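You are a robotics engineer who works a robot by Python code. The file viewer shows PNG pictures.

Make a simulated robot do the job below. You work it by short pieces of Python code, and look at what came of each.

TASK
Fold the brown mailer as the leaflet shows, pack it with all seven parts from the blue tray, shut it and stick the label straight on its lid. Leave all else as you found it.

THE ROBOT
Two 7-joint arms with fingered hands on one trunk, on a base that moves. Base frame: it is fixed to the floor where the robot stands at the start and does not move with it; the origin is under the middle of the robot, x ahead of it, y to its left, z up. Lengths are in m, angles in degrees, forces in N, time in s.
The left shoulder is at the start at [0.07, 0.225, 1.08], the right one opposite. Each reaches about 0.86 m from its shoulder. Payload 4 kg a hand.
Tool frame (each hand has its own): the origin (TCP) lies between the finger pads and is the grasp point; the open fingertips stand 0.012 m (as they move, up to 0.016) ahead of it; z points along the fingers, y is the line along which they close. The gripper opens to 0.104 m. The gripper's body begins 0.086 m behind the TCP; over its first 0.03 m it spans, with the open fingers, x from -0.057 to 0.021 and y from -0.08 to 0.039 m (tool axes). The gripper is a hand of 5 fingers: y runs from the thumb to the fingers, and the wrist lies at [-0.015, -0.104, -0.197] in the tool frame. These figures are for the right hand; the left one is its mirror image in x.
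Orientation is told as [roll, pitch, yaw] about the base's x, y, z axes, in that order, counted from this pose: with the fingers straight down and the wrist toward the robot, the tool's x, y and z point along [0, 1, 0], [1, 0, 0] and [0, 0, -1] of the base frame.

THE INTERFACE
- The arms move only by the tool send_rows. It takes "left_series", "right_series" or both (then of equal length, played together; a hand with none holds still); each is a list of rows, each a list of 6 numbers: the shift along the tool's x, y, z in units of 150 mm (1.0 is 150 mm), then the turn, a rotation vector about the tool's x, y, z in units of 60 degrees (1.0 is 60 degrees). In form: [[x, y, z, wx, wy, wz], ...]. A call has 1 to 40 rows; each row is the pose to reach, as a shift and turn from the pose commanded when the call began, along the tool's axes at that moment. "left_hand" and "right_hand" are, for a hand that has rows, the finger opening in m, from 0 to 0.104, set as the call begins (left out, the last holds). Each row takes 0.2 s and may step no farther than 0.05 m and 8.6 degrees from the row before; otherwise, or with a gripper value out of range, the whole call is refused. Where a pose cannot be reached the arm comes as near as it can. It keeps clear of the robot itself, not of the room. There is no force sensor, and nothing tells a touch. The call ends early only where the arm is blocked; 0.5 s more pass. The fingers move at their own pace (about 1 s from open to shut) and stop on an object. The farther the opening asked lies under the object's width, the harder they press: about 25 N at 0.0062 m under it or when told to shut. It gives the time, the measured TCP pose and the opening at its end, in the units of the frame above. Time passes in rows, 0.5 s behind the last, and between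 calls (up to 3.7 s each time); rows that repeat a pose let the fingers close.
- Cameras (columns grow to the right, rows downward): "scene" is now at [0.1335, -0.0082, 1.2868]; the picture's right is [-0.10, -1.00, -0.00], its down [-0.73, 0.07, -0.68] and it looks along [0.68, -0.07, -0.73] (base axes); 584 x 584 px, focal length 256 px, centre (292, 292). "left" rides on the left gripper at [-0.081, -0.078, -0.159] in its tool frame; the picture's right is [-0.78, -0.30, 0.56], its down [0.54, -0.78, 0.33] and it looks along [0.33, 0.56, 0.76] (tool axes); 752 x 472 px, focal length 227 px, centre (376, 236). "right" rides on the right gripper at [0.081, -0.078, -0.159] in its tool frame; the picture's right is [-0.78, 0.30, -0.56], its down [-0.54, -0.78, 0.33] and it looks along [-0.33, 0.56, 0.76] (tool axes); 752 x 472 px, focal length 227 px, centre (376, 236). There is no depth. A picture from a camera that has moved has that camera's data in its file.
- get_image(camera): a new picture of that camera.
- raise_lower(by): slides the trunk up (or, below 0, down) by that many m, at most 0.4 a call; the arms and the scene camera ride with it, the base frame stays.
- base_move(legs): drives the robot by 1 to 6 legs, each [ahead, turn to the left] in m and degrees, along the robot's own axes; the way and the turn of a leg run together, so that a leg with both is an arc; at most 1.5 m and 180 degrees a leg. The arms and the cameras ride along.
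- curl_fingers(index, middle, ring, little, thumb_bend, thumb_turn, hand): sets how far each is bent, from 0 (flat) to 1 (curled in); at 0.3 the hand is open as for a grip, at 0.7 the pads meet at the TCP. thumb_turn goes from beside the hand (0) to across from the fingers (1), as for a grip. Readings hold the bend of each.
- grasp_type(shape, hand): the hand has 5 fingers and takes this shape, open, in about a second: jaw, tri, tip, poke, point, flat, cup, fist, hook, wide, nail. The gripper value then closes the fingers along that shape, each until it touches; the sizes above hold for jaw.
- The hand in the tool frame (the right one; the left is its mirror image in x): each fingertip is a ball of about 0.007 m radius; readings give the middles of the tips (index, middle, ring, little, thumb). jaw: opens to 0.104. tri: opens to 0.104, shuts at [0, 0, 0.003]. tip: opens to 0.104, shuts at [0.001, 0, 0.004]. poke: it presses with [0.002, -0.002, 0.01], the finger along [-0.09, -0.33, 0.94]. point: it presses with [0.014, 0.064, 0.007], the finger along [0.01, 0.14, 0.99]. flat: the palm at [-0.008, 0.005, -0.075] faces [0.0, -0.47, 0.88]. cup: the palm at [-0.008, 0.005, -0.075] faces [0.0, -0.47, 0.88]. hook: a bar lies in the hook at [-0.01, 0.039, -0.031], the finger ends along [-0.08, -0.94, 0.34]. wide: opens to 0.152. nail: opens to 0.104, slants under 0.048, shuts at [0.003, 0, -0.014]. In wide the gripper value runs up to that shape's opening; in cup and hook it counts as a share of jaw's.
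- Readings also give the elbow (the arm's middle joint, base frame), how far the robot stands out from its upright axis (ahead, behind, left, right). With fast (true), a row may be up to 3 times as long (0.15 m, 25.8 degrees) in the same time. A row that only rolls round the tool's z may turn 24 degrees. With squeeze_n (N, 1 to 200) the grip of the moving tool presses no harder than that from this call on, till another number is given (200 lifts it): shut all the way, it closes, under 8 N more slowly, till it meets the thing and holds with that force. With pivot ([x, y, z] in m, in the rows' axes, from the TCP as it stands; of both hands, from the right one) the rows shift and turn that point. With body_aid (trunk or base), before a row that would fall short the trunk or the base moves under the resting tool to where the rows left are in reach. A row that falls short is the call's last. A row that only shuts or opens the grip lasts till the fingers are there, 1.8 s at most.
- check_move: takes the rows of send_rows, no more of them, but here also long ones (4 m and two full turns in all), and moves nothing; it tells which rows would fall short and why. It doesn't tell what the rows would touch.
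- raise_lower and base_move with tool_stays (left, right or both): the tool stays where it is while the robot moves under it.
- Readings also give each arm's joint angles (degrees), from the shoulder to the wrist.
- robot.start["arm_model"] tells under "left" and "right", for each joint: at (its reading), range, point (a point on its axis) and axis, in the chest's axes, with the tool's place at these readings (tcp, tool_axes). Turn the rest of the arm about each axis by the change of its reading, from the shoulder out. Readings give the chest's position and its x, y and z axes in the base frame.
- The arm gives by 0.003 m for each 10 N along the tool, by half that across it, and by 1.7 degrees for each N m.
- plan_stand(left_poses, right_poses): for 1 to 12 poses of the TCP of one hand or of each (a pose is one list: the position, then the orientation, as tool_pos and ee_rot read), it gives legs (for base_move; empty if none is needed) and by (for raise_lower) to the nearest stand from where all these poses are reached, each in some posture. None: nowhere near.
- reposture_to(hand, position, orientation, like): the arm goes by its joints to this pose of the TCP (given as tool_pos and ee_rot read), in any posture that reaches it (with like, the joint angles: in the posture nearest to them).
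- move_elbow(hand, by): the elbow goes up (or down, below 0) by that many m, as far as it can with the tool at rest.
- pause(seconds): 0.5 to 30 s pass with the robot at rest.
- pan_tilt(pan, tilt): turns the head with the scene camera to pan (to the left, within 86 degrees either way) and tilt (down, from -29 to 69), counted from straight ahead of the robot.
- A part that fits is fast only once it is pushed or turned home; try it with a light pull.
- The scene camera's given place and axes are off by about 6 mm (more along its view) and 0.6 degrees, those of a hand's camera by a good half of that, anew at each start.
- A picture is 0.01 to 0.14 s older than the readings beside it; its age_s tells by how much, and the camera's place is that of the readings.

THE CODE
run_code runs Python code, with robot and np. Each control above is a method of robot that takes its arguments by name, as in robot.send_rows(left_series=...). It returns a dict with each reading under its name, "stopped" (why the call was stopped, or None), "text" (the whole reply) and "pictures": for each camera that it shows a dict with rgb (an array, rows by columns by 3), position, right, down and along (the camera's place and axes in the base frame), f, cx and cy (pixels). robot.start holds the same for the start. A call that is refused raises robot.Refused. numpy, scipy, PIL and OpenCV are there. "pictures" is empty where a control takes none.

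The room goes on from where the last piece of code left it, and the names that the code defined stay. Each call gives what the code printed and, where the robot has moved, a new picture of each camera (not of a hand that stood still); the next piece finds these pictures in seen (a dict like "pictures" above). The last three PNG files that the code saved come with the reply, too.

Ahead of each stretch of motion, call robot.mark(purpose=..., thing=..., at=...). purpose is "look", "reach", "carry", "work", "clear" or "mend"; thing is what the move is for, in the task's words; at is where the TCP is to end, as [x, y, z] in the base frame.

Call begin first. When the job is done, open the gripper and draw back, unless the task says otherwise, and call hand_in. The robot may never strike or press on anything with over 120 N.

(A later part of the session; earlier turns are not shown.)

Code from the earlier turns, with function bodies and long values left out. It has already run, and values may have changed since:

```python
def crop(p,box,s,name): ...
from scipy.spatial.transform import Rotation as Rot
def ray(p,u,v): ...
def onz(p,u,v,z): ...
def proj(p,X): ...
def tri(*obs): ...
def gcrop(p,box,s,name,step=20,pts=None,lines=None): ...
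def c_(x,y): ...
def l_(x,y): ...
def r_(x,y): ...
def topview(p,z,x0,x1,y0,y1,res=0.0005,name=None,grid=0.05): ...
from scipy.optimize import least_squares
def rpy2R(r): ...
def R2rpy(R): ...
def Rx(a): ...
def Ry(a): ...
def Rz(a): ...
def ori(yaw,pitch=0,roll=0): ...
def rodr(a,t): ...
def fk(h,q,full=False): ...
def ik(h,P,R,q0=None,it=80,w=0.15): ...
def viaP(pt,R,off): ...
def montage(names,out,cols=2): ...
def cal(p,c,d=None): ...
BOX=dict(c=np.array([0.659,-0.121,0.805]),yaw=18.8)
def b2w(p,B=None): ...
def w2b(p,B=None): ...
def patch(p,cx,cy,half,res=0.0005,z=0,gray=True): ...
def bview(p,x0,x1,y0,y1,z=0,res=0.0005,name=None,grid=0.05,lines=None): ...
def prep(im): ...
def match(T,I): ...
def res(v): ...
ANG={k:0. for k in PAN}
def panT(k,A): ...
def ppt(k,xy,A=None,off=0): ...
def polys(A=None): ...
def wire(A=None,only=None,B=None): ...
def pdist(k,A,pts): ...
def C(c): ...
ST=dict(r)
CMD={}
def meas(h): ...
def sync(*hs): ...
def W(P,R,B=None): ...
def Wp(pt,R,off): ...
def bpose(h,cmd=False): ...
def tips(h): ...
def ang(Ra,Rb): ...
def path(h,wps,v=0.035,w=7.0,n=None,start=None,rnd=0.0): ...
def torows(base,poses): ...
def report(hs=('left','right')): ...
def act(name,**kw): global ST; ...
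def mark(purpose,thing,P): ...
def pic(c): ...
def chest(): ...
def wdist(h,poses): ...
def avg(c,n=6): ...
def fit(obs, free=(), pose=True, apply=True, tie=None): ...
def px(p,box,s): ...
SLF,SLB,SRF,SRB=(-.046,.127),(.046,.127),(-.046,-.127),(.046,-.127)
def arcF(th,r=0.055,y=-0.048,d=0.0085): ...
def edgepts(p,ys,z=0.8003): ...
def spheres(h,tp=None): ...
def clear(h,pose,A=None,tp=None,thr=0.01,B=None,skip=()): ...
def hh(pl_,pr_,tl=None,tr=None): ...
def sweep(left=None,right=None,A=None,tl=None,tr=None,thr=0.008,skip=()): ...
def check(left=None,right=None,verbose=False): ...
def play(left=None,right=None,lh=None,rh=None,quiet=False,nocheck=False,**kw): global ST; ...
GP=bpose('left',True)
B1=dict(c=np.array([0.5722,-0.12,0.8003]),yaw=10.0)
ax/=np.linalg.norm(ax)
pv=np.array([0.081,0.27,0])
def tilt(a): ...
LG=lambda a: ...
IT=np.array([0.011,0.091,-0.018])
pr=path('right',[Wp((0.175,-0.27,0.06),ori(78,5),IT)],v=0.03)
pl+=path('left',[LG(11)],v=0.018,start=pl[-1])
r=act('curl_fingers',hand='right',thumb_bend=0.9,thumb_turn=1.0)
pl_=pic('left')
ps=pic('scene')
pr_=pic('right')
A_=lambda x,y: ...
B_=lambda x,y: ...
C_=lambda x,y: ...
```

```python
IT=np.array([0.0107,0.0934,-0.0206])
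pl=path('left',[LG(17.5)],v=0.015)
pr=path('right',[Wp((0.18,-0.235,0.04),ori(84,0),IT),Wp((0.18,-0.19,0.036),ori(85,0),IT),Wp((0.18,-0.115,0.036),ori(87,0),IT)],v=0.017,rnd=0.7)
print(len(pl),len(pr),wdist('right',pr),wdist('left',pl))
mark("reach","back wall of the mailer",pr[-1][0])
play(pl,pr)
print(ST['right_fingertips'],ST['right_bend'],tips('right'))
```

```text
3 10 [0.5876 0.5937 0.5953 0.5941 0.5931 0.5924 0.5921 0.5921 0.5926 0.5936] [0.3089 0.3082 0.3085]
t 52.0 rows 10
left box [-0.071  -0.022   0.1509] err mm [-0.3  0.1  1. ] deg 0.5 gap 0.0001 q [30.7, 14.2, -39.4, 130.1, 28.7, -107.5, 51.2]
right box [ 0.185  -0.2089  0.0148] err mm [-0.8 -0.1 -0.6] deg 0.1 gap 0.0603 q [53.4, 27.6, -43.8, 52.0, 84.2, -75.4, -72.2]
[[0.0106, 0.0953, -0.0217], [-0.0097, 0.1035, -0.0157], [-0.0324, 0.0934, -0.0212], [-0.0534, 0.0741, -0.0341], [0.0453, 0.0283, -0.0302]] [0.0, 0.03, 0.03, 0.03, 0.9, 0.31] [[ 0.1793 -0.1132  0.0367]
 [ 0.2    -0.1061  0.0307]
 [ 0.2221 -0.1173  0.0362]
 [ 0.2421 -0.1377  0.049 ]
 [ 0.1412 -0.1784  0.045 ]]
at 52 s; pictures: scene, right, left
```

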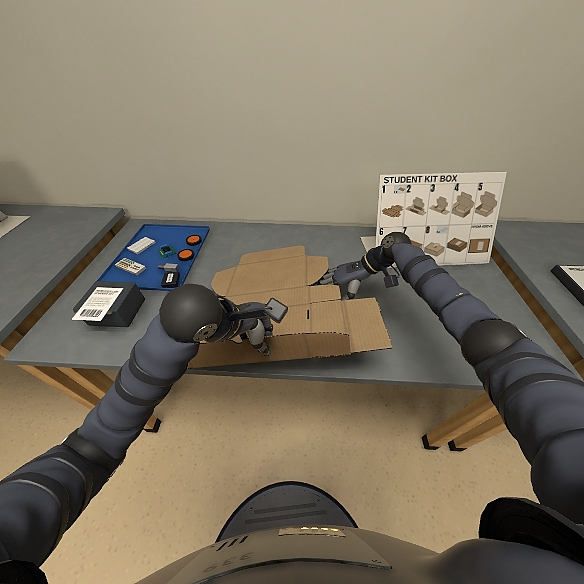

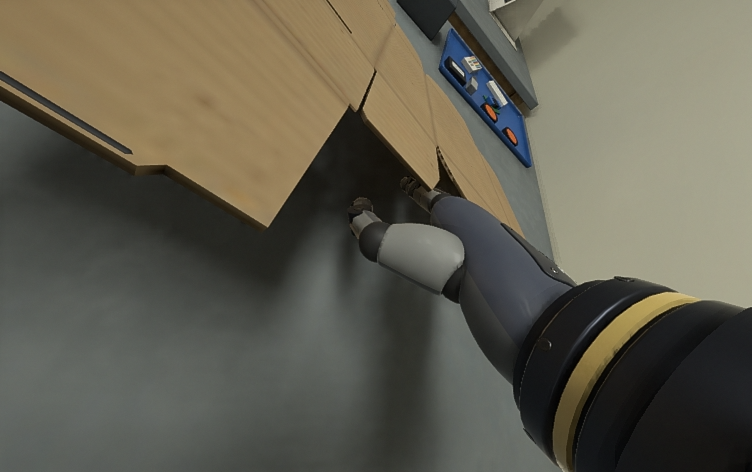

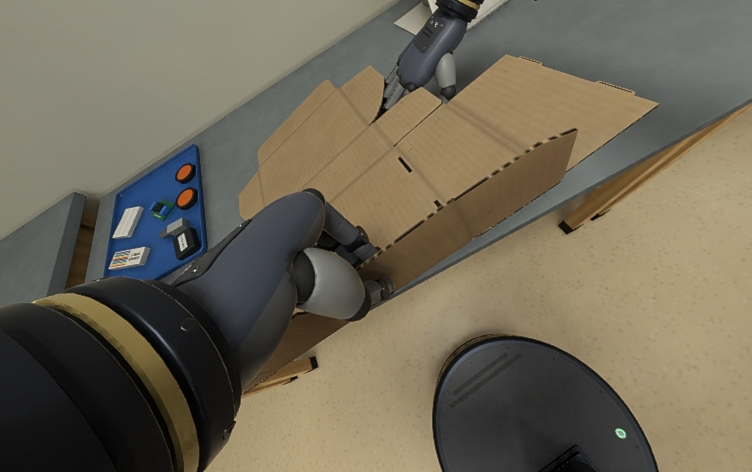

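```python
r=act('curl_fingers',hand='right',thumb_bend=0.5,thumb_turn=1.0);print(r['right_fingertips'],r['right_bend'])
# set down: the floor rests on the table edge, tilted about 5 degrees
Pd=GP[0]+np.array([-0.003,0.002,0.004])
pl=path('left',[W(Pd,rodr(np.array([0,-1.,0]),np.radians(4))@GP[1])],v=0.02)
mark("carry","brown mailer",pl[-1][0])
play(pl)
print(ST['right_fingertips'],tips('right'))
pl_=pic('left');ps=pic('scene');pr_=pic('right')
gcrop(pl_,(240,0,700,270),3,'a.png',lines=wire({'back':22}))
```

```text
[[0.0106, 0.0953, -0.0217], [-0.0097, 0.1035, -0.0157], [-0.0324, 0.0934, -0.0212], [-0.0534, 0.0741, -0.0341], [0.0715, -0.025, -0.0206]] [0.0, 0.03, 0.03, 0.03, 0.39, 0.3]
t 55.1 rows 6
left box [-0.0902 -0.0459  0.0479] err mm [-1.7  0.  -0.2] deg 0.5 gap 0.0001 q [22.9, 16.6, -64.1, 126.6, -5.1, -96.7, 53.9]
[[0.0103, 0.0948, -0.0231], [-0.011, 0.1024, -0.0147], [-0.0323, 0.096, -0.0223], [-0.0534, 0.0741, -0.0341], [0.0618, -0.0324, -0.0141]] [[ 0.181  -0.1143  0.0367]
 [ 0.2026 -0.1078  0.0283]
 [ 0.2236 -0.1153  0.0359]
 [ 0.2435 -0.1382  0.0476]
 [ 0.1231 -0.2387  0.0274]]
at 55 s; pictures: scene, right, left, a.png
```

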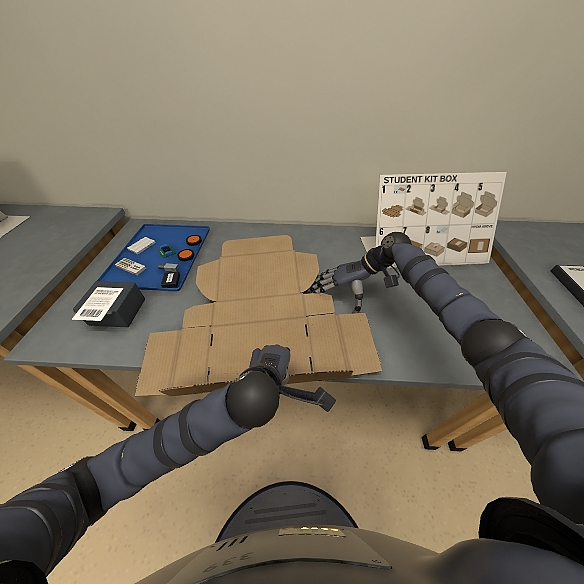

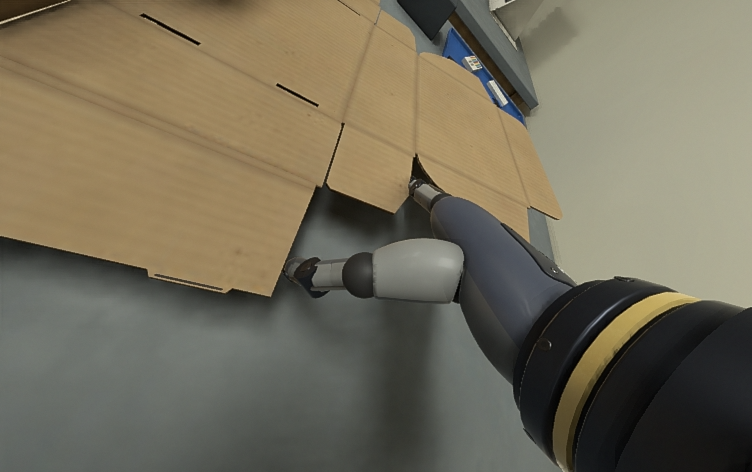

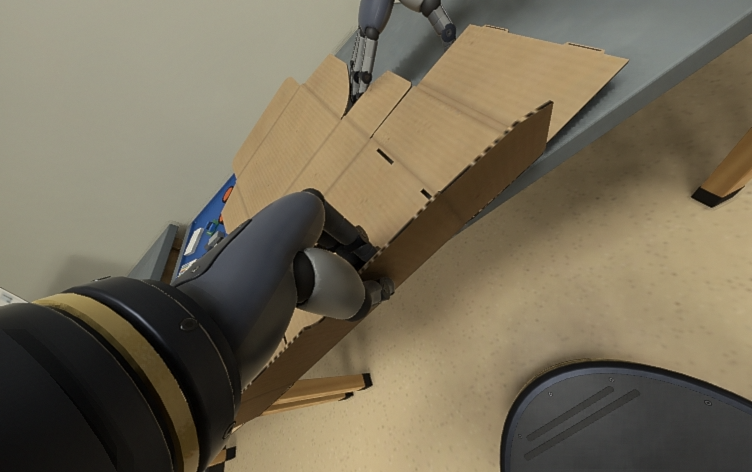

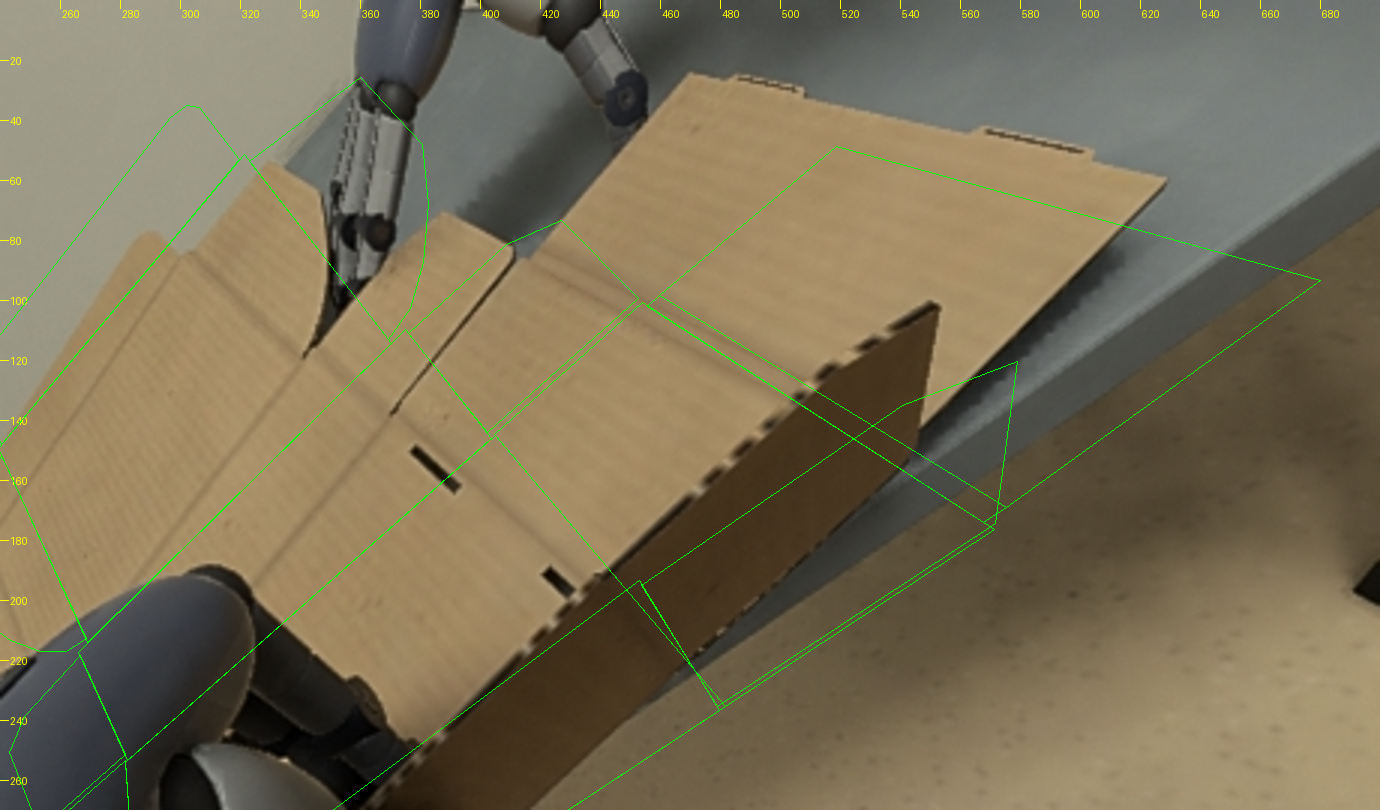

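```python
print(ST['right_bend'])
gcrop(pr_,(120,0,580,320),3,'a.png');gcrop(ps,(130,225,400,405),5,'b.png',step=10)
```

```text
[0.0, 0.03, 0.02, 0.03, 0.39, 0.4]
at 55 s; pictures: a.png, b.png
```

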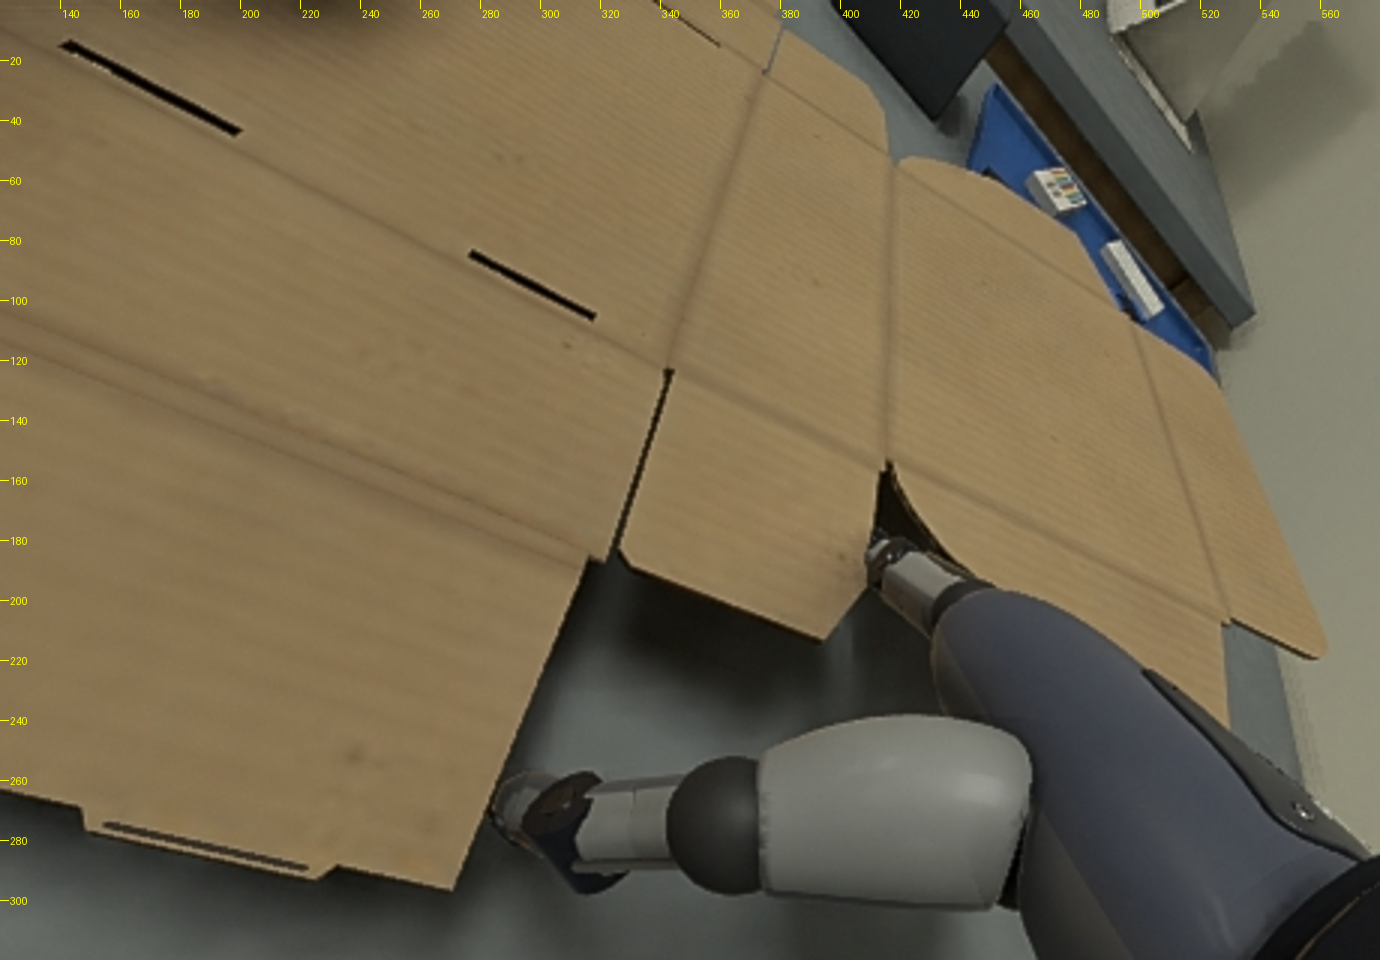

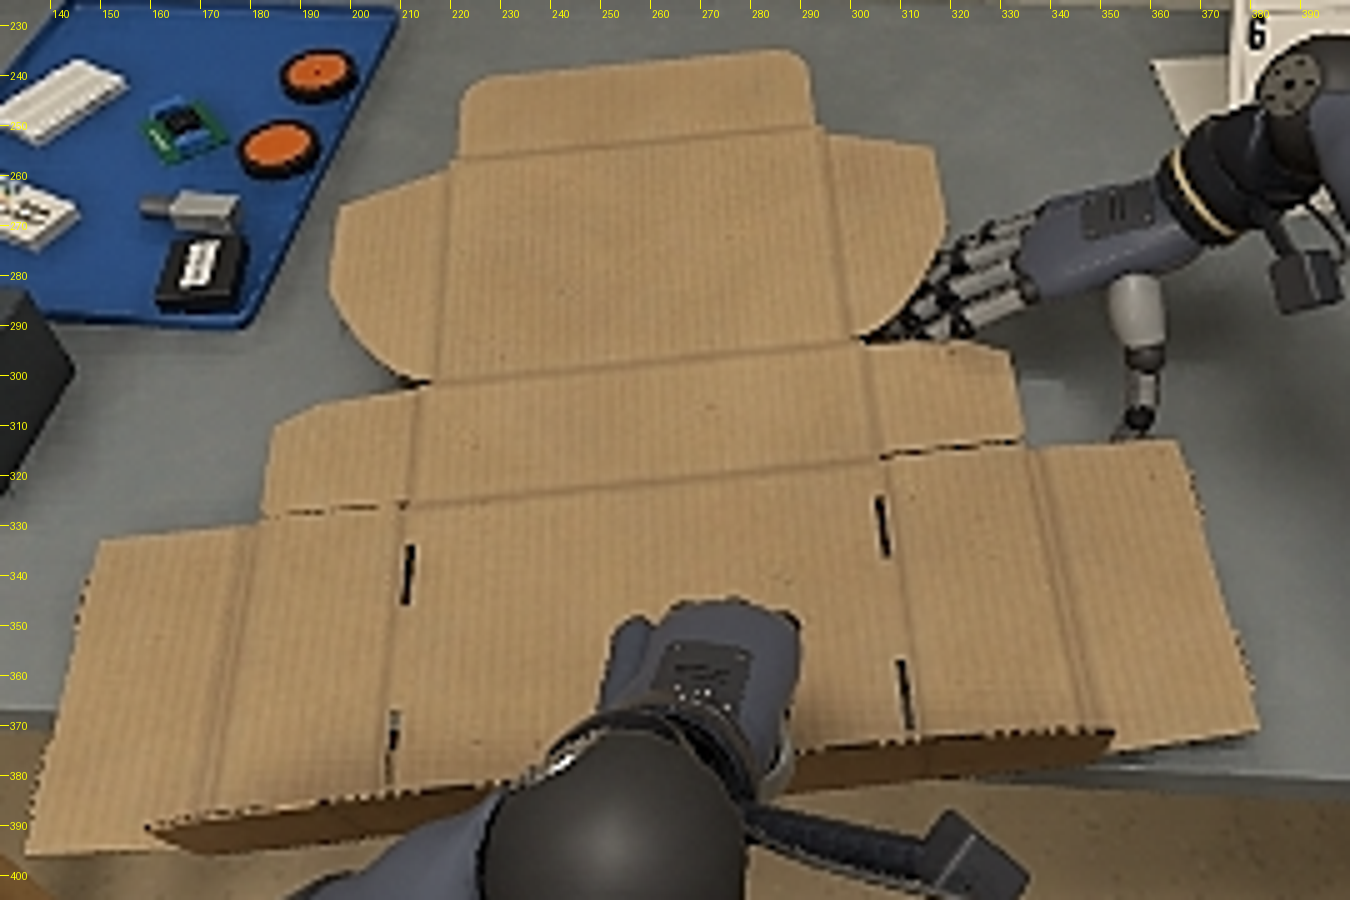

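```python
def fit6(obs,free=(),prior=0.02):
    def unpack(v):
        A={**ANG,**{k:v[6+i]*100 for i,k in enumerate(free)}}
        return v[:3],Rot.from_euler('xyz',v[3:6]*100,degrees=True).as_matrix(),A
    def res(v):
        t,R,A=unpack(v)
        return np.r_[np.concatenate([proj(p,b2w(R@ppt(k,xy,A)+t))-[u,w] for p,u,w,k,xy in obs]),[prior*(A[k]-ANG[k]) for k in free]]
    s=least_squares(res,np.r_[np.zeros(6),[ANG[k]/100 for k in free]],loss='soft_l1');t,R,A=unpack(s.x)
    print('t',t,'rpy',np.round(s.x[3:6]*100,1),{k:round(float(A[k]),1) for k in free},'res',np.round(s.fun[:2*len(obs)],1))
    return t,R,A
a=px(pr_,(120,0),3);b=px(ps,(130,225),5);c=px(pl_,(240,0),3)
t6,R6,A6=fit6([a(151,88,'floor',SRF),a(533,286,'floor',SRB),a(453,889,'innerR',(.081,-.294)),a(823,641,'earBR',(.147,-.211)),a(888,463,'lid',(.166,-.122)),a(1229,621,'lid',(.334,-.119)),
 b(408,574,'floor',SLB),b(883,526,'floor',SRB),b(905,692,'floor',SRF),b(100,541,'innerL',(.081,.294)),b(25,854,'innerL',(-.079,.294)),b(1259,729,'innerR',(-.079,-.294)),b(1177,440,'innerR',(.081,-.294)),b(341,207,'dustL',(.303,.191)),b(934,148,'dustR',(.303,-.191)),b(145,828,'earFL',(-.146,.211)),b(1113,733,'earFR',(-.146,-.211)),
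 c(436,470,'floor',SRB),c(1168,179,'innerR',(-.079,-.294)),c(690,73,'innerR',(.081,-.294)),c(272,160,'dustR',(.303,-.191)),c(305,355,'lid',(.166,-.122)),c(934,304,'earFR',(-.146,-.211))],['back','lid','dustR','sideR','sideL','front'])
print('tips in blank',(tips('right')-t6)@R6);print('left',(bpose('left')[0]-t6)@R6)
for k,xy in [('lid',(.166,-.122)),('dustR',(.186,-.156)),('dustR',(.21,-.175)),('dustR',(.239,-.191)),('earBR',(.159,-.188)),('innerR',(.081,-.294))]:print(k,xy,R6@ppt(k,xy,A6)+t6)
```

```text
t [-0.0055  0.0147  0.0157] rpy [-3.3 -8.5  8.4] {'back': 0.6, 'lid': 0.9, 'dustR': 4.3, 'sideR': 0.5, 'sideL': 2.1, 'front': 85.7} res [-0.7 -0.3 -0.1 -0.1 -1.   1.3 -0.3  0.6  0.  -1.9 -0.  -0.2  0.2 -0.3  0.1 -0.1  0.2  0.3  0.4 -0.5  0.4 -1.1 -0.1 -0.9 -0.3 -0.4  0.1  0.3 -0.2  0.   0.3
  0.2  0.  -0.6 -0.2 -0.6 -2.5 -0.7 -0.3 -0.  -0.5  0.4 -0.5  2.1 -0.2  1. ]
tips in blank [[ 0.167  -0.1543 -0.0126]
 [ 0.1879 -0.1503 -0.024 ]
 [ 0.2084 -0.161  -0.02  ]
 [ 0.2264 -0.1871 -0.0123]
 [ 0.0911 -0.2689 -0.0171]]
left [-0.0869 -0.0502  0.0427]
lid (0.166, -0.122) [ 0.1733 -0.082   0.0493]
dustR (0.186, -0.156) [ 0.1969 -0.1126  0.0573]
dustR (0.21, -0.175) [ 0.2226 -0.1278  0.064 ]
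dustR (0.239, -0.191) [ 0.2529 -0.1393  0.0711]
earBR (0.159, -0.188) [ 0.1755 -0.1483  0.0519]
innerR (0.081, -0.294) [ 0.1136 -0.2643  0.0467]
at 55 s; pictures: none, as the robot has not moved
```

```python
mark("work","back wall of the mailer",CMD['right'][0])
r=act('curl_fingers',hand='right',thumb_turn=1.0);print(r['right_fingertips'],r['right_bend']);print(r['text'])
```

```text
[[0.0109, 0.0934, -0.0212], [-0.0093, 0.1046, -0.0173], [-0.0317, 0.0951, -0.0204], [-0.0534, 0.0741, -0.0341], [0.0568, -0.033, -0.0101]] [0.03, 0.02, 0.03, 0.03, 0.39, 0.45]
time_s: 56.4
left_tool_pos: [0.4914, -0.1805, 0.8485]
left_ee_rot: [0.2, -4.1, 5.9]
left_finger_gap: 0.0001
left_shape: jaw
left_bend: [0.7, 0.72, 0.72, 0.72, 0.68, 1.0]
left_fingertips: [[-0.0045, 0.0041, 0.0047], [0.01, 0.0032, 0.0021], [0.0263, -0.0008, -0.0007], [0.0423, 0.0011, -0.0117], [0.0001, -0.0101, 0.0035]]
left_joint angles: [23.1, 16.5, -64.1, 126.6, -5.1, -96.9, 53.8]
left_elbow: [0.2224, 0.0593, 0.9073]
right_tool_pos: [0.7924, -0.294, 0.8137]
right_ee_rot: [0.1, -0.1, 97.0]
right_finger_gap: 0.1199
right_shape: fingers
right_bend: [0.03, 0.02, 0.03, 0.03, 0.39, 0.45]
right_fingertips: [[0.0109, 0.0934, -0.0212], [-0.0093, 0.1046, -0.0173], [-0.0317, 0.0951, -0.0204], [-0.0534, 0.0741, -0.0341], [0.0568, -0.033, -0.0101]]
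right_joint angles: [53.3, 27.7, -43.8, 52.0, 84.1, -75.4, -72.1]
right_elbow: [0.5413, -0.5406, 1.0305]
trunk travel left (down, up): [-0.695, 0.245]
robot x, y, heading: [0.1267, -0.2933, 18.3]
stands out: [0.707, 0.27, 0.375, 0.443]
chest position: [0.1245, -0.2924, 1.1988]
chest axes: [[0.9481, 0.3181, -0.0002], [-0.3181, 0.9481, 0.0001], [0.0003, 0.0, 1.0]]
head pan, tilt: [-5.5, 47.0]
at 56 s; pictures: scene, right
```

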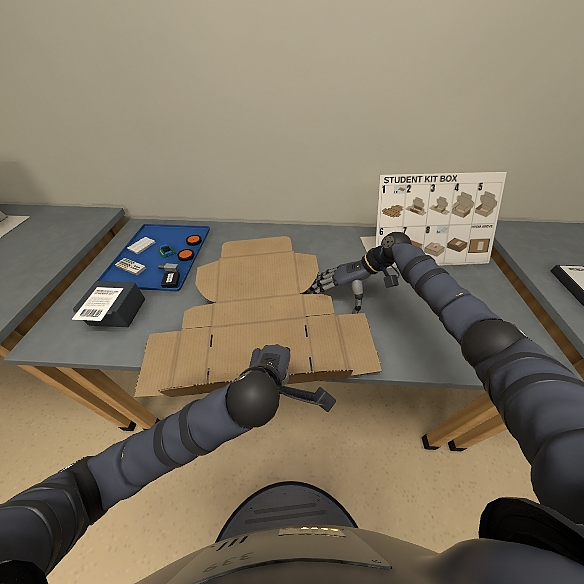

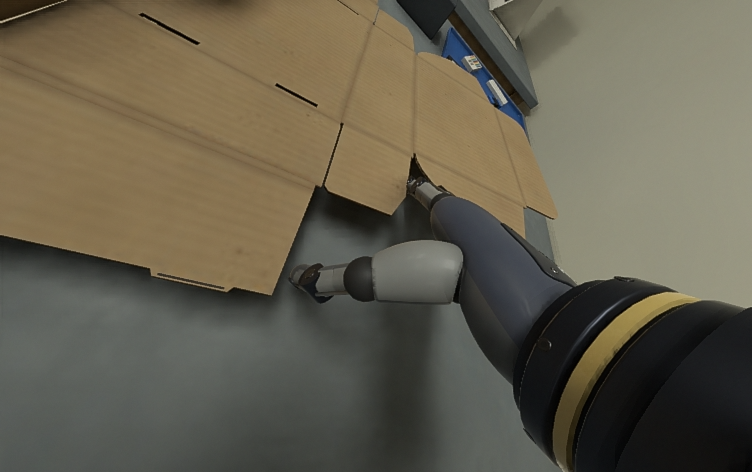

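```python
BOX.update(dict(c=b2w([-0.0045,0.0147,0]),yaw=18.4))
Pr0,Rr0=bpose('right',True);tp=np.array(ST['right_fingertips']);piv=tp[1]+np.array([-0.005,-0.015,-0.012])
cp=Pr0+Rr0@piv;print(cp,R2rpy(Rr0))
Rn=ori(80,12)
pr=path('right',[Wp(cp+[0,0.012,0.011],Rn,piv)],w=4)
print(clear('right',pr[-1],{'back':25},thr=0.012))
mark("work","back wall of the mailer",pr[-1][0])
play(right=pr)
HL=lambda z:W((-0.071,-0.07,z),ori(-3,0))
pl=[CMD['left']]*3+path('left',[HL(0.035),HL(0.015)+(0.01,),HL(0.0045)+(0.005,)],v=0.015)
print(clear('left',pl[-1]))
mark("work","floor of the mailer",pl[-1][0])
play(pl,lh=0.104,squeeze_n=200)
print(tips('left'),tips('right'),ST['right_bend'])
pl_=pic('left');ps=pic('scene');pr_=pic('right')
gcrop(pr_,(120,0,580,320),3,'a.png',lines=wire({'back':25}))
```

```text
[ 0.1873 -0.1639  0.0447] [ 0.   0.  78.6]
{'dustR:ring': -9, 'dustR:middle_tip': -8, 'dustR:little': -7, 'dustR:middle': -5, 'dustR:little_tip': -1, 'dustR:ring_tip': 0, 'dustR:index_tip': 2, 'table:thumb_tip': 4, 'lid:middle_tip': 5, 'dustR:index': 6, 'innerR:thumb_tip': 9, 'earBR:index_tip': 10, 'back:index_tip': 11}
t 57.7 rows 4
right box [ 0.1565 -0.228   0.0175] err mm [-2.6  1.8  9.1] deg 0.9 gap 0.1318 q [51.4, 25.5, -38.1, 46.9, 91.7, -75.4, -80.6]
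{'floor:thumb_tip': -9, 'front:thumb': -9, 'floor:index_tip': -7, 'floor:middle_tip': -7, 'table:index_tip': -5, 'floor:ring_tip': -4, 'floor:index': -3, 'front:thumb_tip': -3, 'floor:middle': -2, 'table:middle_tip': -2, 'table:index': 0, 'floor:thumb': 1, 'floor:ring': 1, 'table:middle': 1, 'table:ring_tip': 4, 'table:ring': 4, 'floor:little_tip': 7, 'front:ring_tip': 8, 'front:palm': 8, 'table:thumb_tip': 9}
t 65.0 rows 10
left box [-0.0722 -0.0696  0.0108] err mm [-1.2  0.4  6.3] deg 1.4 gap 0.0945 q [22.6, 9.5, -63.9, 113.7, -9.1, -96.6, 60.3]
[[-0.0144 -0.0783  0.0101]
 [-0.0122 -0.061   0.0089]
 [-0.011  -0.0454  0.0124]
 [-0.0139 -0.0298  0.0313]
 [-0.1309 -0.0671  0.0085]] [[ 0.1612 -0.1399  0.0564]
 [ 0.1841 -0.1349  0.0533]
 [ 0.2043 -0.1462  0.0558]
 [ 0.2205 -0.1723  0.0657]
 [ 0.1266 -0.2703  0.0052]] [0.03, 0.03, 0.02, 0.04, 0.32, 0.94]
at 66 s; pictures: scene, right, left, a.png
```

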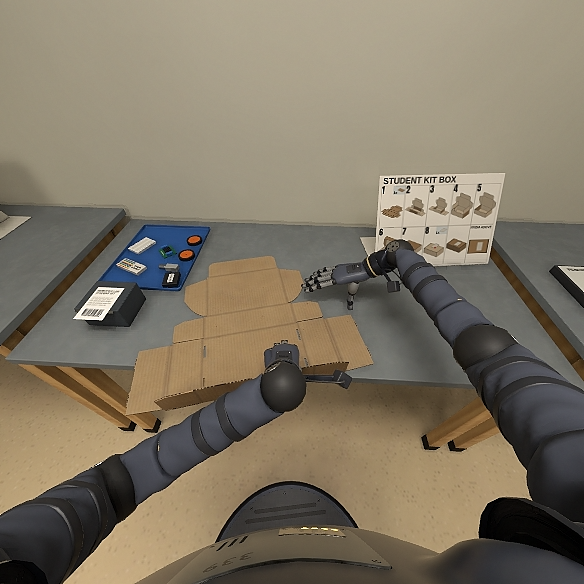

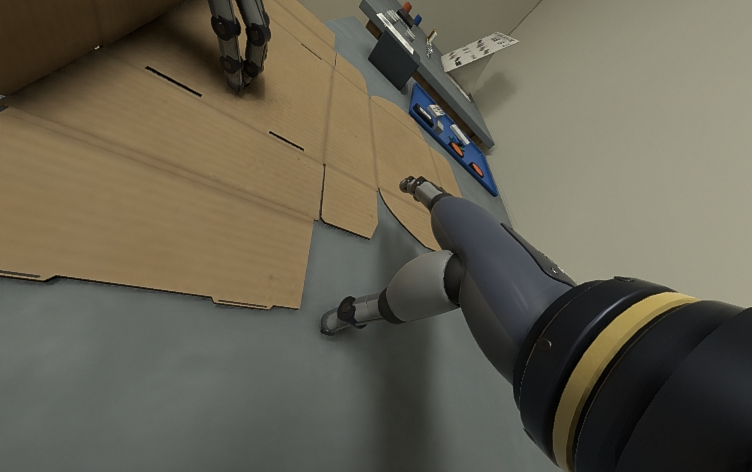

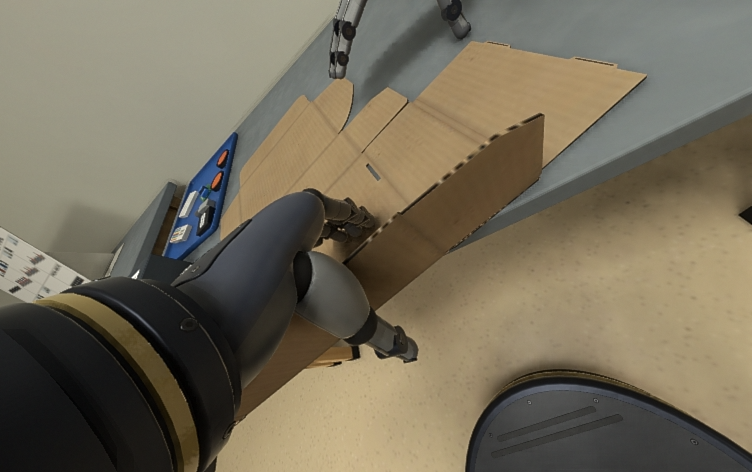

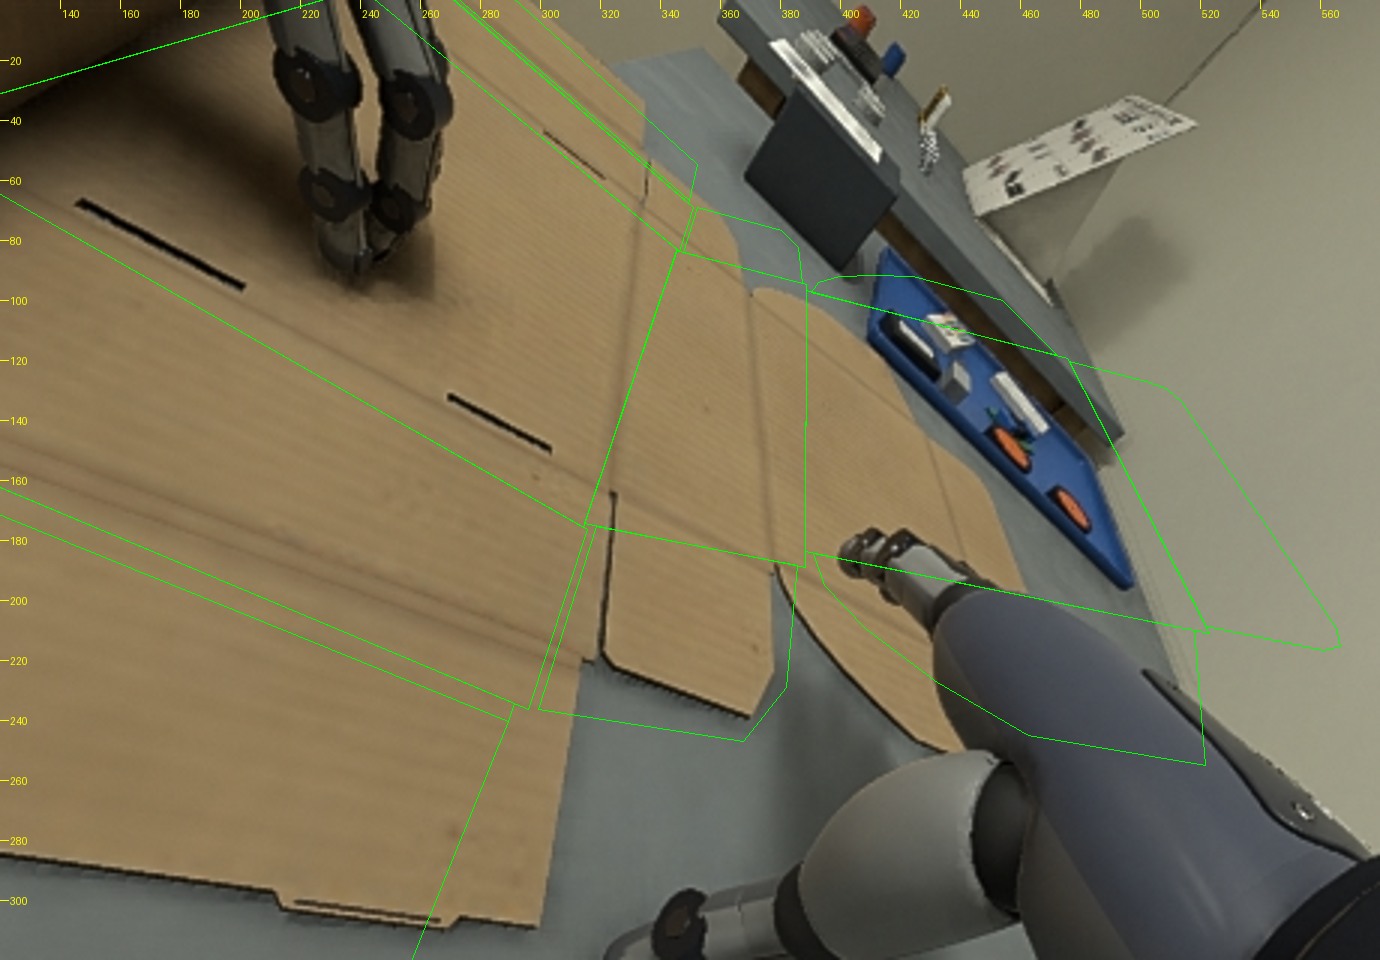

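```python
a=px(pr_,(120,0),3)
gcrop(ps,(115,235,390,425),5,'a.png',step=10)
Pr0,Rr0=bpose('right',True)
pr=path('right',[W(Pr0+[0,-0.05,0.04],Rr0)],v=0.025)
mark("mend","back wall of the mailer",pr[-1][0])
play(right=pr)
r=act('grasp_type',shape='flat',hand='right');print(r['right_fingertips'],r['right_bend'])
```

```text
t 67.0 rows 3
right box [ 0.1556 -0.2787  0.0515] err mm [-3.5  1.   3.1] deg 0.3 gap 0.1292 q [53.1, 30.1, -35.5, 47.0, 93.7, -81.2, -82.9]
[[0.0114, 0.0959, -0.0234], [-0.0108, 0.1062, -0.0194], [-0.033, 0.098, -0.0238], [-0.0553, 0.0748, -0.0364], [0.0482, 0.0525, -0.0475]] [0.0, 0.0, 0.0, 0.01, 0.33, 0.11]
at 68 s; pictures: scene, right, a.png
```

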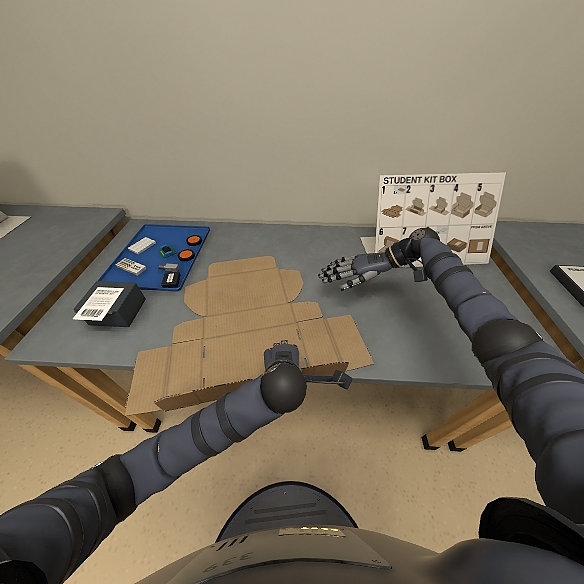

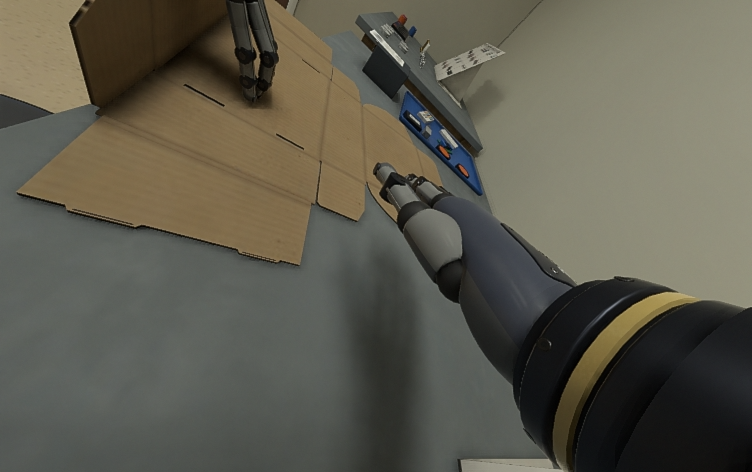

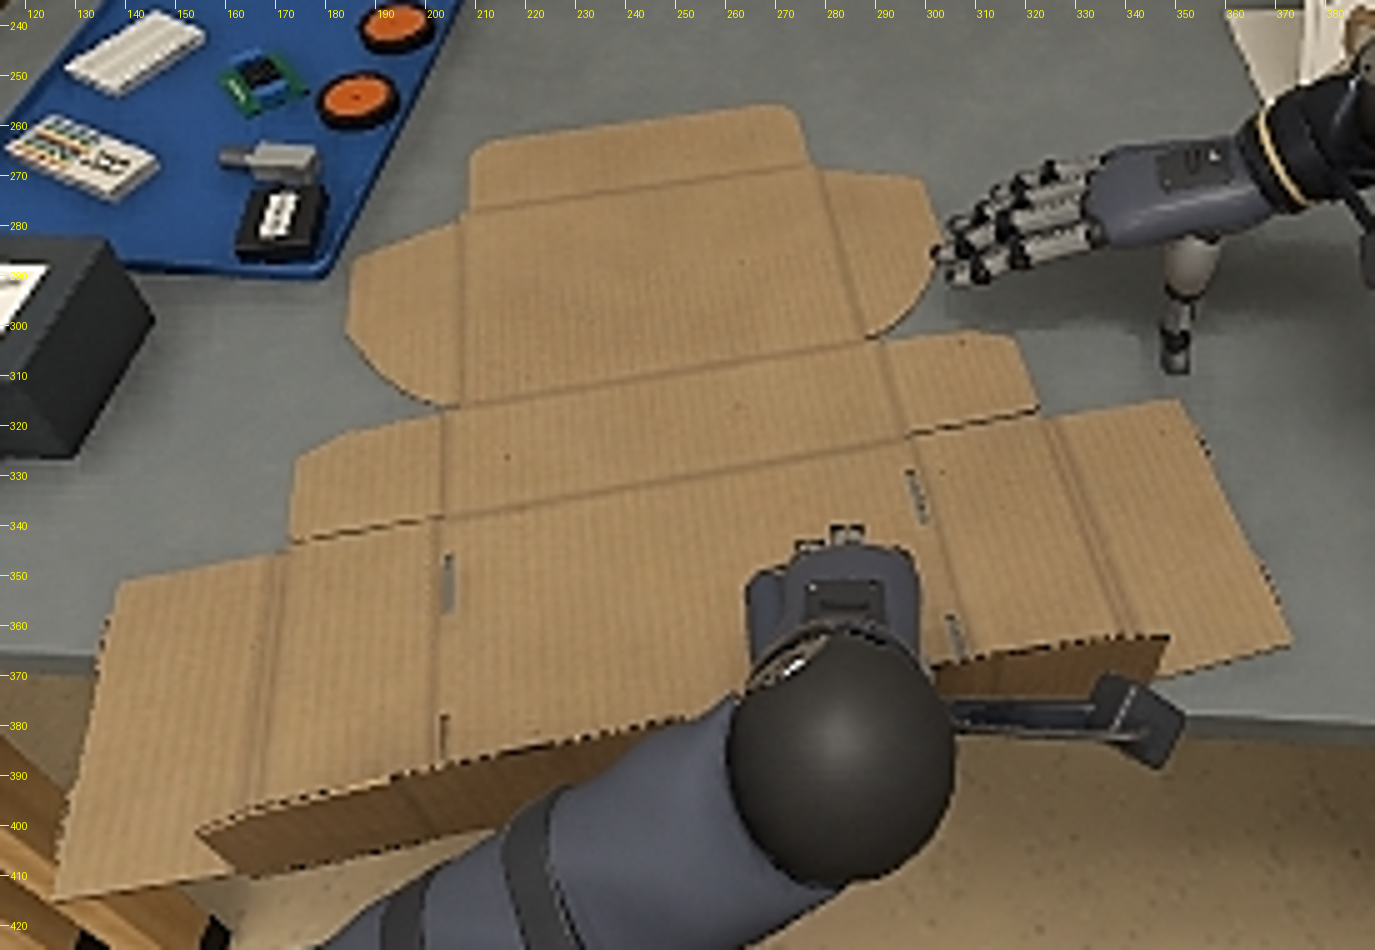

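```python
sync('right')
b=px(ps,(115,235),5);ANG['front']=88
BOX['yaw']=26
fit([a(160,245,'floor',SRF),a(500,424,'floor',SRB),a(539,926,'innerR',(.081,-.294)),a(749,718,'earBR',(.147,-.211)),b(448,583,'floor',SLB),b(917,496,'floor',SRB),b(119,582,'innerL',(.081,.294)),b(55,900,'innerL',(-.079,.294)),b(1293,644,'innerR',(-.079,-.294)),b(352,260,'dustL',(.303,.191)),b(923,180,'dustR',(.303,-.191)),b(195,832,'earFL',(-.146,.211)),b(1169,637,'earFR',(-.146,-.211))],['front'])
print(tips('left'),bpose('left',True))
FRt=np.array(ST['right_fingertips']);MT=FRt[1]
for pt in (18,20,22):
  for yw in (72,80):
    R=ori(yw,pt);P=Wp((0.21,-0.205,0.013),R,MT);Pn=(b2w(np.array((0.21,-0.205,0.013))-R@MT,B1),Rz(10)@R)
    print(pt,yw,wdist('right',[Pn]),{k:v for k,v in clear('right',Pn,B=B1,thr=0.02).items() if 'table' in k})
```

```text
c [ 0.5494 -0.0956  0.8003] yaw 25.5 {'front': 86.1} res [ 0.3 -0.1  0.3 -0.4 -0.8  0.4  0.5 -1.2  0.2  0.  -0.   0.4  0.9  0.6  0.5 -0.3 -0.6 -0.6  0.3  0.1 -0.4 -0.1  1.2  0.4 -0.9 -0.1]
[[-0.0136 -0.0927  0.0115]
 [-0.01   -0.0757  0.0099]
 [-0.0064 -0.0605  0.0138]
 [-0.0076 -0.0446  0.0328]
 [-0.128  -0.0679  0.0093]] (array([-0.0694, -0.0772,  0.0045]), array([[ 0.175 ,  0.9846,  0.    ],
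       [ 0.9846, -0.175 ,  0.    ],
       [ 0.    ,  0.    , -1.    ]]))
18 72 [0.5976] {'table:middle_tip': 6, 'table:index_tip': 7, 'table:ring_tip': 8, 'table:index': 9, 'table:middle': 9, 'table:ring': 10, 'table:little_tip': 12, 'table:thumb': 15, 'table:little': 16, 'table:thumb_tip': 16}
18 80 [0.6291] {'table:middle_tip': 6, 'table:index_tip': 7, 'table:ring_tip': 8, 'table:index': 9, 'table:middle': 9, 'table:ring': 10, 'table:little_tip': 12, 'table:thumb': 15, 'table:little': 16, 'table:thumb_tip': 16}
20 72 [0.6017] {'table:index_tip': 6, 'table:middle_tip': 6, 'table:ring_tip': 7, 'table:middle': 8, 'table:index': 9, 'table:ring': 10, 'table:little_tip': 11, 'table:thumb': 12, 'table:thumb_tip': 14, 'table:little': 15}
20 80 [0.6335] {'table:index_tip': 6, 'table:middle_tip': 6, 'table:ring_tip': 7, 'table:middle': 8, 'table:index': 9, 'table:ring': 10, 'table:little_tip': 11, 'table:thumb': 12, 'table:thumb_tip': 14, 'table:little': 15}
22 72 [0.6061] {'table:index_tip': 6, 'table:middle_tip': 6, 'table:ring_tip': 7, 'table:index': 8, 'table:middle': 8, 'table:thumb': 9, 'table:ring': 9, 'table:little_tip': 10, 'table:thumb_tip': 11, 'table:little': 14}
22 80 [0.638] {'table:index_tip': 6, 'table:middle_tip': 6, 'table:ring_tip': 7, 'table:index': 8, 'table:middle': 8, 'table:thumb': 9, 'table:ring': 9, 'table:little_tip': 10, 'table:thumb_tip': 11, 'table:little': 14}
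at 68 s; pictures: none, as the robot has not moved
```

```python
def simik(h,poses,q0=None,show=True):
    c,A=chest();q=np.array(q0 if q0 is not None else ST[h+'_joint angles'],float);out=[]
    for P,R in poses:
        q,e,m=ik(h,A.T@(P-c),A.T@R,q,it=25,w=0.05);el=A@fk(h,q,True)[2][3]+c
        out.append(q.copy())
        if show:print(np.round(q),'err %.0f'%(e*1000),'margin %.0f'%m,'elbow',np.round(w2b(el),2))
    return out
IT=FRt[0]
def backpose(th,B=None):
    r=np.interp(th,[0,40,90,138],[0.098,0.095,0.08,0.068]);yw=np.interp(th,[0,40,90,138],[78,92,112,115])
    pt=np.interp(th,[0,12,35,138],[20,22,33,34]);lag=np.interp(th,[0,60,138],[0,0,8])
    R=Ry(-(th-lag))@ori(yw,pt);p=ppt('back',(0.0865+r,-0.085),{'back':th},-0.0095)
    if th<10:p[2]=max(p[2],0.013)
    return W(p-R@IT,R,B)
ths=[0,12,25,40,55,70,85,100,115,128,138]
BP=[backpose(t,B1) for t in ths]
HLp=W((-0.071,-0.065,0.011),ori(-3,0),B1);JAW=np.array([[0.006,0.059,0.003],[-0.011,0.059,0.004],[-0.028,0.06,0],[-0.043,0.057,-0.019],[0,-0.06,0.002]]);JAWL=JAW*[-1,1,1]
for t,P in zip(ths,BP):print(t,clear('right',P,{'back':max(t,8)},B=B1,thr=0.006),hh(HLp,P,JAWL),{k:v for k,v in clear('left',HLp,{'back':t},JAWL,B=B1).items() if k.split(':')[0] in('lid','tuck','back','dustR')})
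simik('right',BP);
```

```text
0 {'lid:middle': -9, 'lid:index': -8, 'lid:ring': -8, 'dustR:little': -7, 'lid:index_tip': -6, 'dustR:ring': -5, 'lid:little_tip': -3, 'lid:middle_tip': -3, 'dustR:little_tip': -3, 'lid:ring_tip': -1, 'lid:little': -1, 'dustR:middle': -1, 'dustR:index': 0, 'earBR:thumb': 1, 'back:thumb_tip': 3, 'back:thumb': 4, 'earBR:thumb_tip': 4, 'table:middle_tip': 6} (145, 'index_tip', 'thumb_tip') {}
12 {'lid:index': -10, 'lid:middle': -10, 'earBR:thumb': -10, 'dustR:ring': -9, 'lid:ring': -8, 'dustR:middle': -8, 'dustR:index': -7, 'dustR:little': -7, 'back:thumb_tip': -5, 'lid:little': -5, 'earBR:thumb_tip': -5, 'lid:little_tip': -3, 'dustR:little_tip': -2, 'lid:ring_tip': 0, 'back:thumb': 1, 'lid:index_tip': 1, 'lid:middle_tip': 1, 'dustR:palm': 1, 'table:thumb': 1, 'table:thumb_tip': 2, 'back:index': 4, 'table:index_tip': 5} (147, 'index_tip', 'thumb_tip') {}
25 {'dustR:index': -11, 'dustR:ring': -10, 'dustR:middle': -10, 'lid:middle': -9, 'dustR:palm': -9, 'dustR:little': -9, 'lid:index': -7, 'lid:ring': -7, 'lid:little': -4, 'back:thumb_tip': 0, 'lid:ring_tip': 0, 'lid:little_tip': 0, 'lid:middle_tip': 0, 'earBR:thumb_tip': 0, 'lid:index_tip': 1, 'earBR:thumb': 1, 'dustR:little_tip': 3, 'back:index': 6, 'earBR:palm': 6} (150, 'index_tip', 'thumb_tip') {}
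40 {'dustR:palm': -13, 'dustR:middle': -11, 'dustR:ring': -10, 'dustR:little': -10, 'dustR:index': -8, 'lid:middle': -6, 'lid:index': -4, 'lid:ring': -4, 'lid:little': -4, 'lid:middle_tip': -1, 'lid:ring_tip': 0, 'lid:index_tip': 1, 'lid:little_tip': 2, 'earBR:thumb_tip': 4, 'table:camera': 4, 'back:thumb_tip': 5} (152, 'index_tip', 'thumb_tip') {}
55 {'dustR:palm': -13, 'dustR:middle': -11, 'dustR:ring': -10, 'dustR:little': -10, 'dustR:index': -9, 'lid:middle': -6, 'lid:little': -6, 'lid:ring': -5, 'lid:index': -4, 'lid:middle_tip': -1, 'lid:ring_tip': 0, 'lid:index_tip': 1, 'lid:little_tip': 2, 'earBR:thumb_tip': 4} (144, 'middle', 'index_tip') {}
70 {'dustR:palm': -12, 'dustR:middle': -10, 'dustR:index': -9, 'dustR:ring': -9, 'dustR:little': -8, 'lid:little': -6, 'lid:middle': -5, 'lid:ring': -4, 'lid:index': -3, 'lid:middle_tip': -1, 'lid:index_tip': 1, 'lid:ring_tip': 1, 'lid:little_tip': 3, 'back:index_tip': 4, 'earBR:thumb_tip': 4, 'back:index': 5} (124, 'middle', 'index_tip') {}
85 {'dustR:palm': -11, 'dustR:index': -9, 'dustR:middle': -8, 'dustR:ring': -7, 'lid:little': -6, 'dustR:little': -6, 'lid:middle': -5, 'lid:index': -3, 'lid:ring': -3, 'lid:middle_tip': 0, 'lid:index_tip': 1, 'back:index_tip': 2, 'back:index': 2, 'lid:ring_tip': 2, 'earBR:thumb_tip': 4, 'lid:little_tip': 5} (104, 'middle', 'index_tip') {}
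100 {'dustR:palm': -10, 'dustR:index': -8, 'dustR:middle': -6, 'lid:middle': -4, 'lid:little': -4, 'dustR:ring': -4, 'dustR:little': -3, 'lid:index': -2, 'lid:ring': -2, 'lid:middle_tip': 0, 'back:index_tip': 1, 'back:index': 1, 'lid:index_tip': 1, 'lid:ring_tip': 3, 'earBR:thumb_tip': 4} (83, 'middle', 'middle_tip') {}
115 {'dustR:palm': -8, 'dustR:index': -6, 'dustR:middle': -4, 'lid:middle': -3, 'lid:index': -2, 'dustR:ring': -2, 'lid:little': -1, 'dustR:little': -1, 'back:index': 0, 'lid:ring': 0, 'lid:middle_tip': 0, 'back:index_tip': 1, 'lid:index_tip': 2, 'earBR:thumb_tip': 3, 'lid:ring_tip': 4} (59, 'middle', 'middle_tip') {}
128 {'dustR:palm': -7, 'dustR:index': -5, 'dustR:middle': -3, 'lid:middle': -2, 'lid:index': -1, 'back:index': 0, 'dustR:ring': 0, 'back:index_tip': 1, 'lid:middle_tip': 1, 'lid:little': 1, 'dustR:little': 1, 'lid:ring': 2, 'earBR:thumb_tip': 3, 'back:middle_tip': 4, 'lid:index_tip': 4, 'lid:ring_tip': 5} (40, 'middle', 'middle_tip') {}
138 {'dustR:palm': -6, 'dustR:index': -4, 'dustR:middle': -2, 'lid:index': -1, 'lid:middle': -1, 'back:index': 0, 'back:index_tip': 1, 'lid:middle_tip': 1, 'dustR:ring': 1, 'back:middle_tip': 2, 'lid:little': 2, 'lid:ring': 3, 'earBR:thumb_tip': 3, 'dustR:little': 3, 'back:middle': 5, 'lid:ring_tip': 5, 'lid:index_tip': 6, 'earBR:index': 6} (23, 'palm', 'little') {'tuck:wrist': -24, 'lid:wrist': 4, 'lid:palm': 7, 'lid:middle': 9, 'lid:ring': 10}
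[ 42.  23. -31.  45.  95. -64. -86.] err 0 margin 43 elbow [-0.23 -0.37  0.18]
[  41.   21.  -27.   42.   97.  -63. -103.] err 0 margin 40 elbow [-0.22 -0.36  0.18]
[  42.   18.  -21.   38.  101.  -67. -123.] err 0 margin 36 elbow [-0.22 -0.35  0.18]
[  42.   18.  -18.   39.  102.  -71. -138.] err 0 margin 34 elbow [-0.21 -0.35  0.18]
[  37.   21.  -17.   55.   98.  -69. -142.] err 0 margin 30 elbow [-0.24 -0.36  0.16]
[  32.   24.  -17.   71.   94.  -65. -146.] err 0 margin 26 elbow [-0.27 -0.38  0.15]
[  26.   28.  -18.   85.   88.  -60. -148.] err 0 margin 24 elbow [-0.3  -0.39  0.14]
[  19.   31.  -17.   97.   85.  -52. -155.] err 0 margin 17 elbow [-0.34 -0.4   0.13]
[  10.   32.  -16.  105.   85.  -43. -167.] err 0 margin 5 elbow [-0.38 -0.4   0.13]
[   4.   35.  -19.  109.   90.  -32. -172.] err 38 margin 0 elbow [-0.41 -0.41  0.13]
[  -4.   26.  -11.  111.   90.  -35. -172.] err 98 margin 0 elbow [-0.45 -0.37  0.1 ]
at 68 s; pictures: none, as the robot has not moved
```

```python
GP=(np.array([-0.0865,-0.065,0.022]),ori(-4,0))
pl=path('left',[W((-0.072,-0.075,0.02),ori(-9,0)),W(*GP)],v=0.012)
mark("mend","front wall of the mailer",pl[-1][0])
play(pl,lh=0.08)
play([CMD['left']],lh=0.0,squeeze_n=25)
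BOX.update(B1)
MT=FRt[1];RI=ori(76,29)
pl=path('left',[LG(0)],w=3.5);n0=len(pl);pl+=path('left',[LG(14)],v=0.018,w=4,start=pl[-1])
pr=path('right',[Wp((0.165,-0.245,0.05),RI,MT)],n=n0);pr+=path('right',[Wp((0.168,-0.24,0.023),RI,MT)],n=len(pl)-n0,start=pr[-1])
print(wdist('right',pr),clear('right',pr[-1],thr=0.012))
mark("mend","brown mailer",pl[-1][0])
play(pl,pr)
pl_=pic('left');ps=pic('scene');pr_=pic('right')
def wire6(t,R,A=None): return [b2w(np.vstack([Q,Q[:1]])@R.T+t) for Q in polys(A).values()]
gcrop(ps,(115,235,450,405),4,'a.png',step=10,lines=wire6(pv-tilt(14)@pv,tilt(14)))
```

```text
t 69.5 rows 3
left box [-0.0852 -0.0647  0.0229] err mm [1.3 0.3 0.9] deg 0.2 gap 0.0776 q [20.6, 8.6, -63.4, 117.7, -12.0, -104.0, 63.1]
t 73.1 rows 1
left box [-0.0853 -0.0647  0.0225] err mm [1.2 0.3 0.5] deg 0.2 gap 0.0 q [20.6, 8.6, -63.5, 117.6, -12.0, -104.0, 62.9]
[0.5947 0.5906 0.589  0.5897 0.5929 0.5953 0.5976 0.6001 0.6025 0.605  0.6075] {'table:thumb': 4}
t 75.8 rows 11
left box [-0.0789 -0.0521  0.1131] err mm [-0.6 -1.3  1.3] deg 0.3 gap 0.0 q [27.7, 12.2, -48.1, 127.8, 18.4, -104.2, 52.1]
right box [ 0.1392 -0.3176 -0.0481] err mm [ 1.8  0.8 -2.6] deg 0.2 gap 0.0001 q [31.9, 35.1, -20.2, 42.8, 110.9, -75.6, -102.2]
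at 76 s; pictures: scene, right, left, a.png
```

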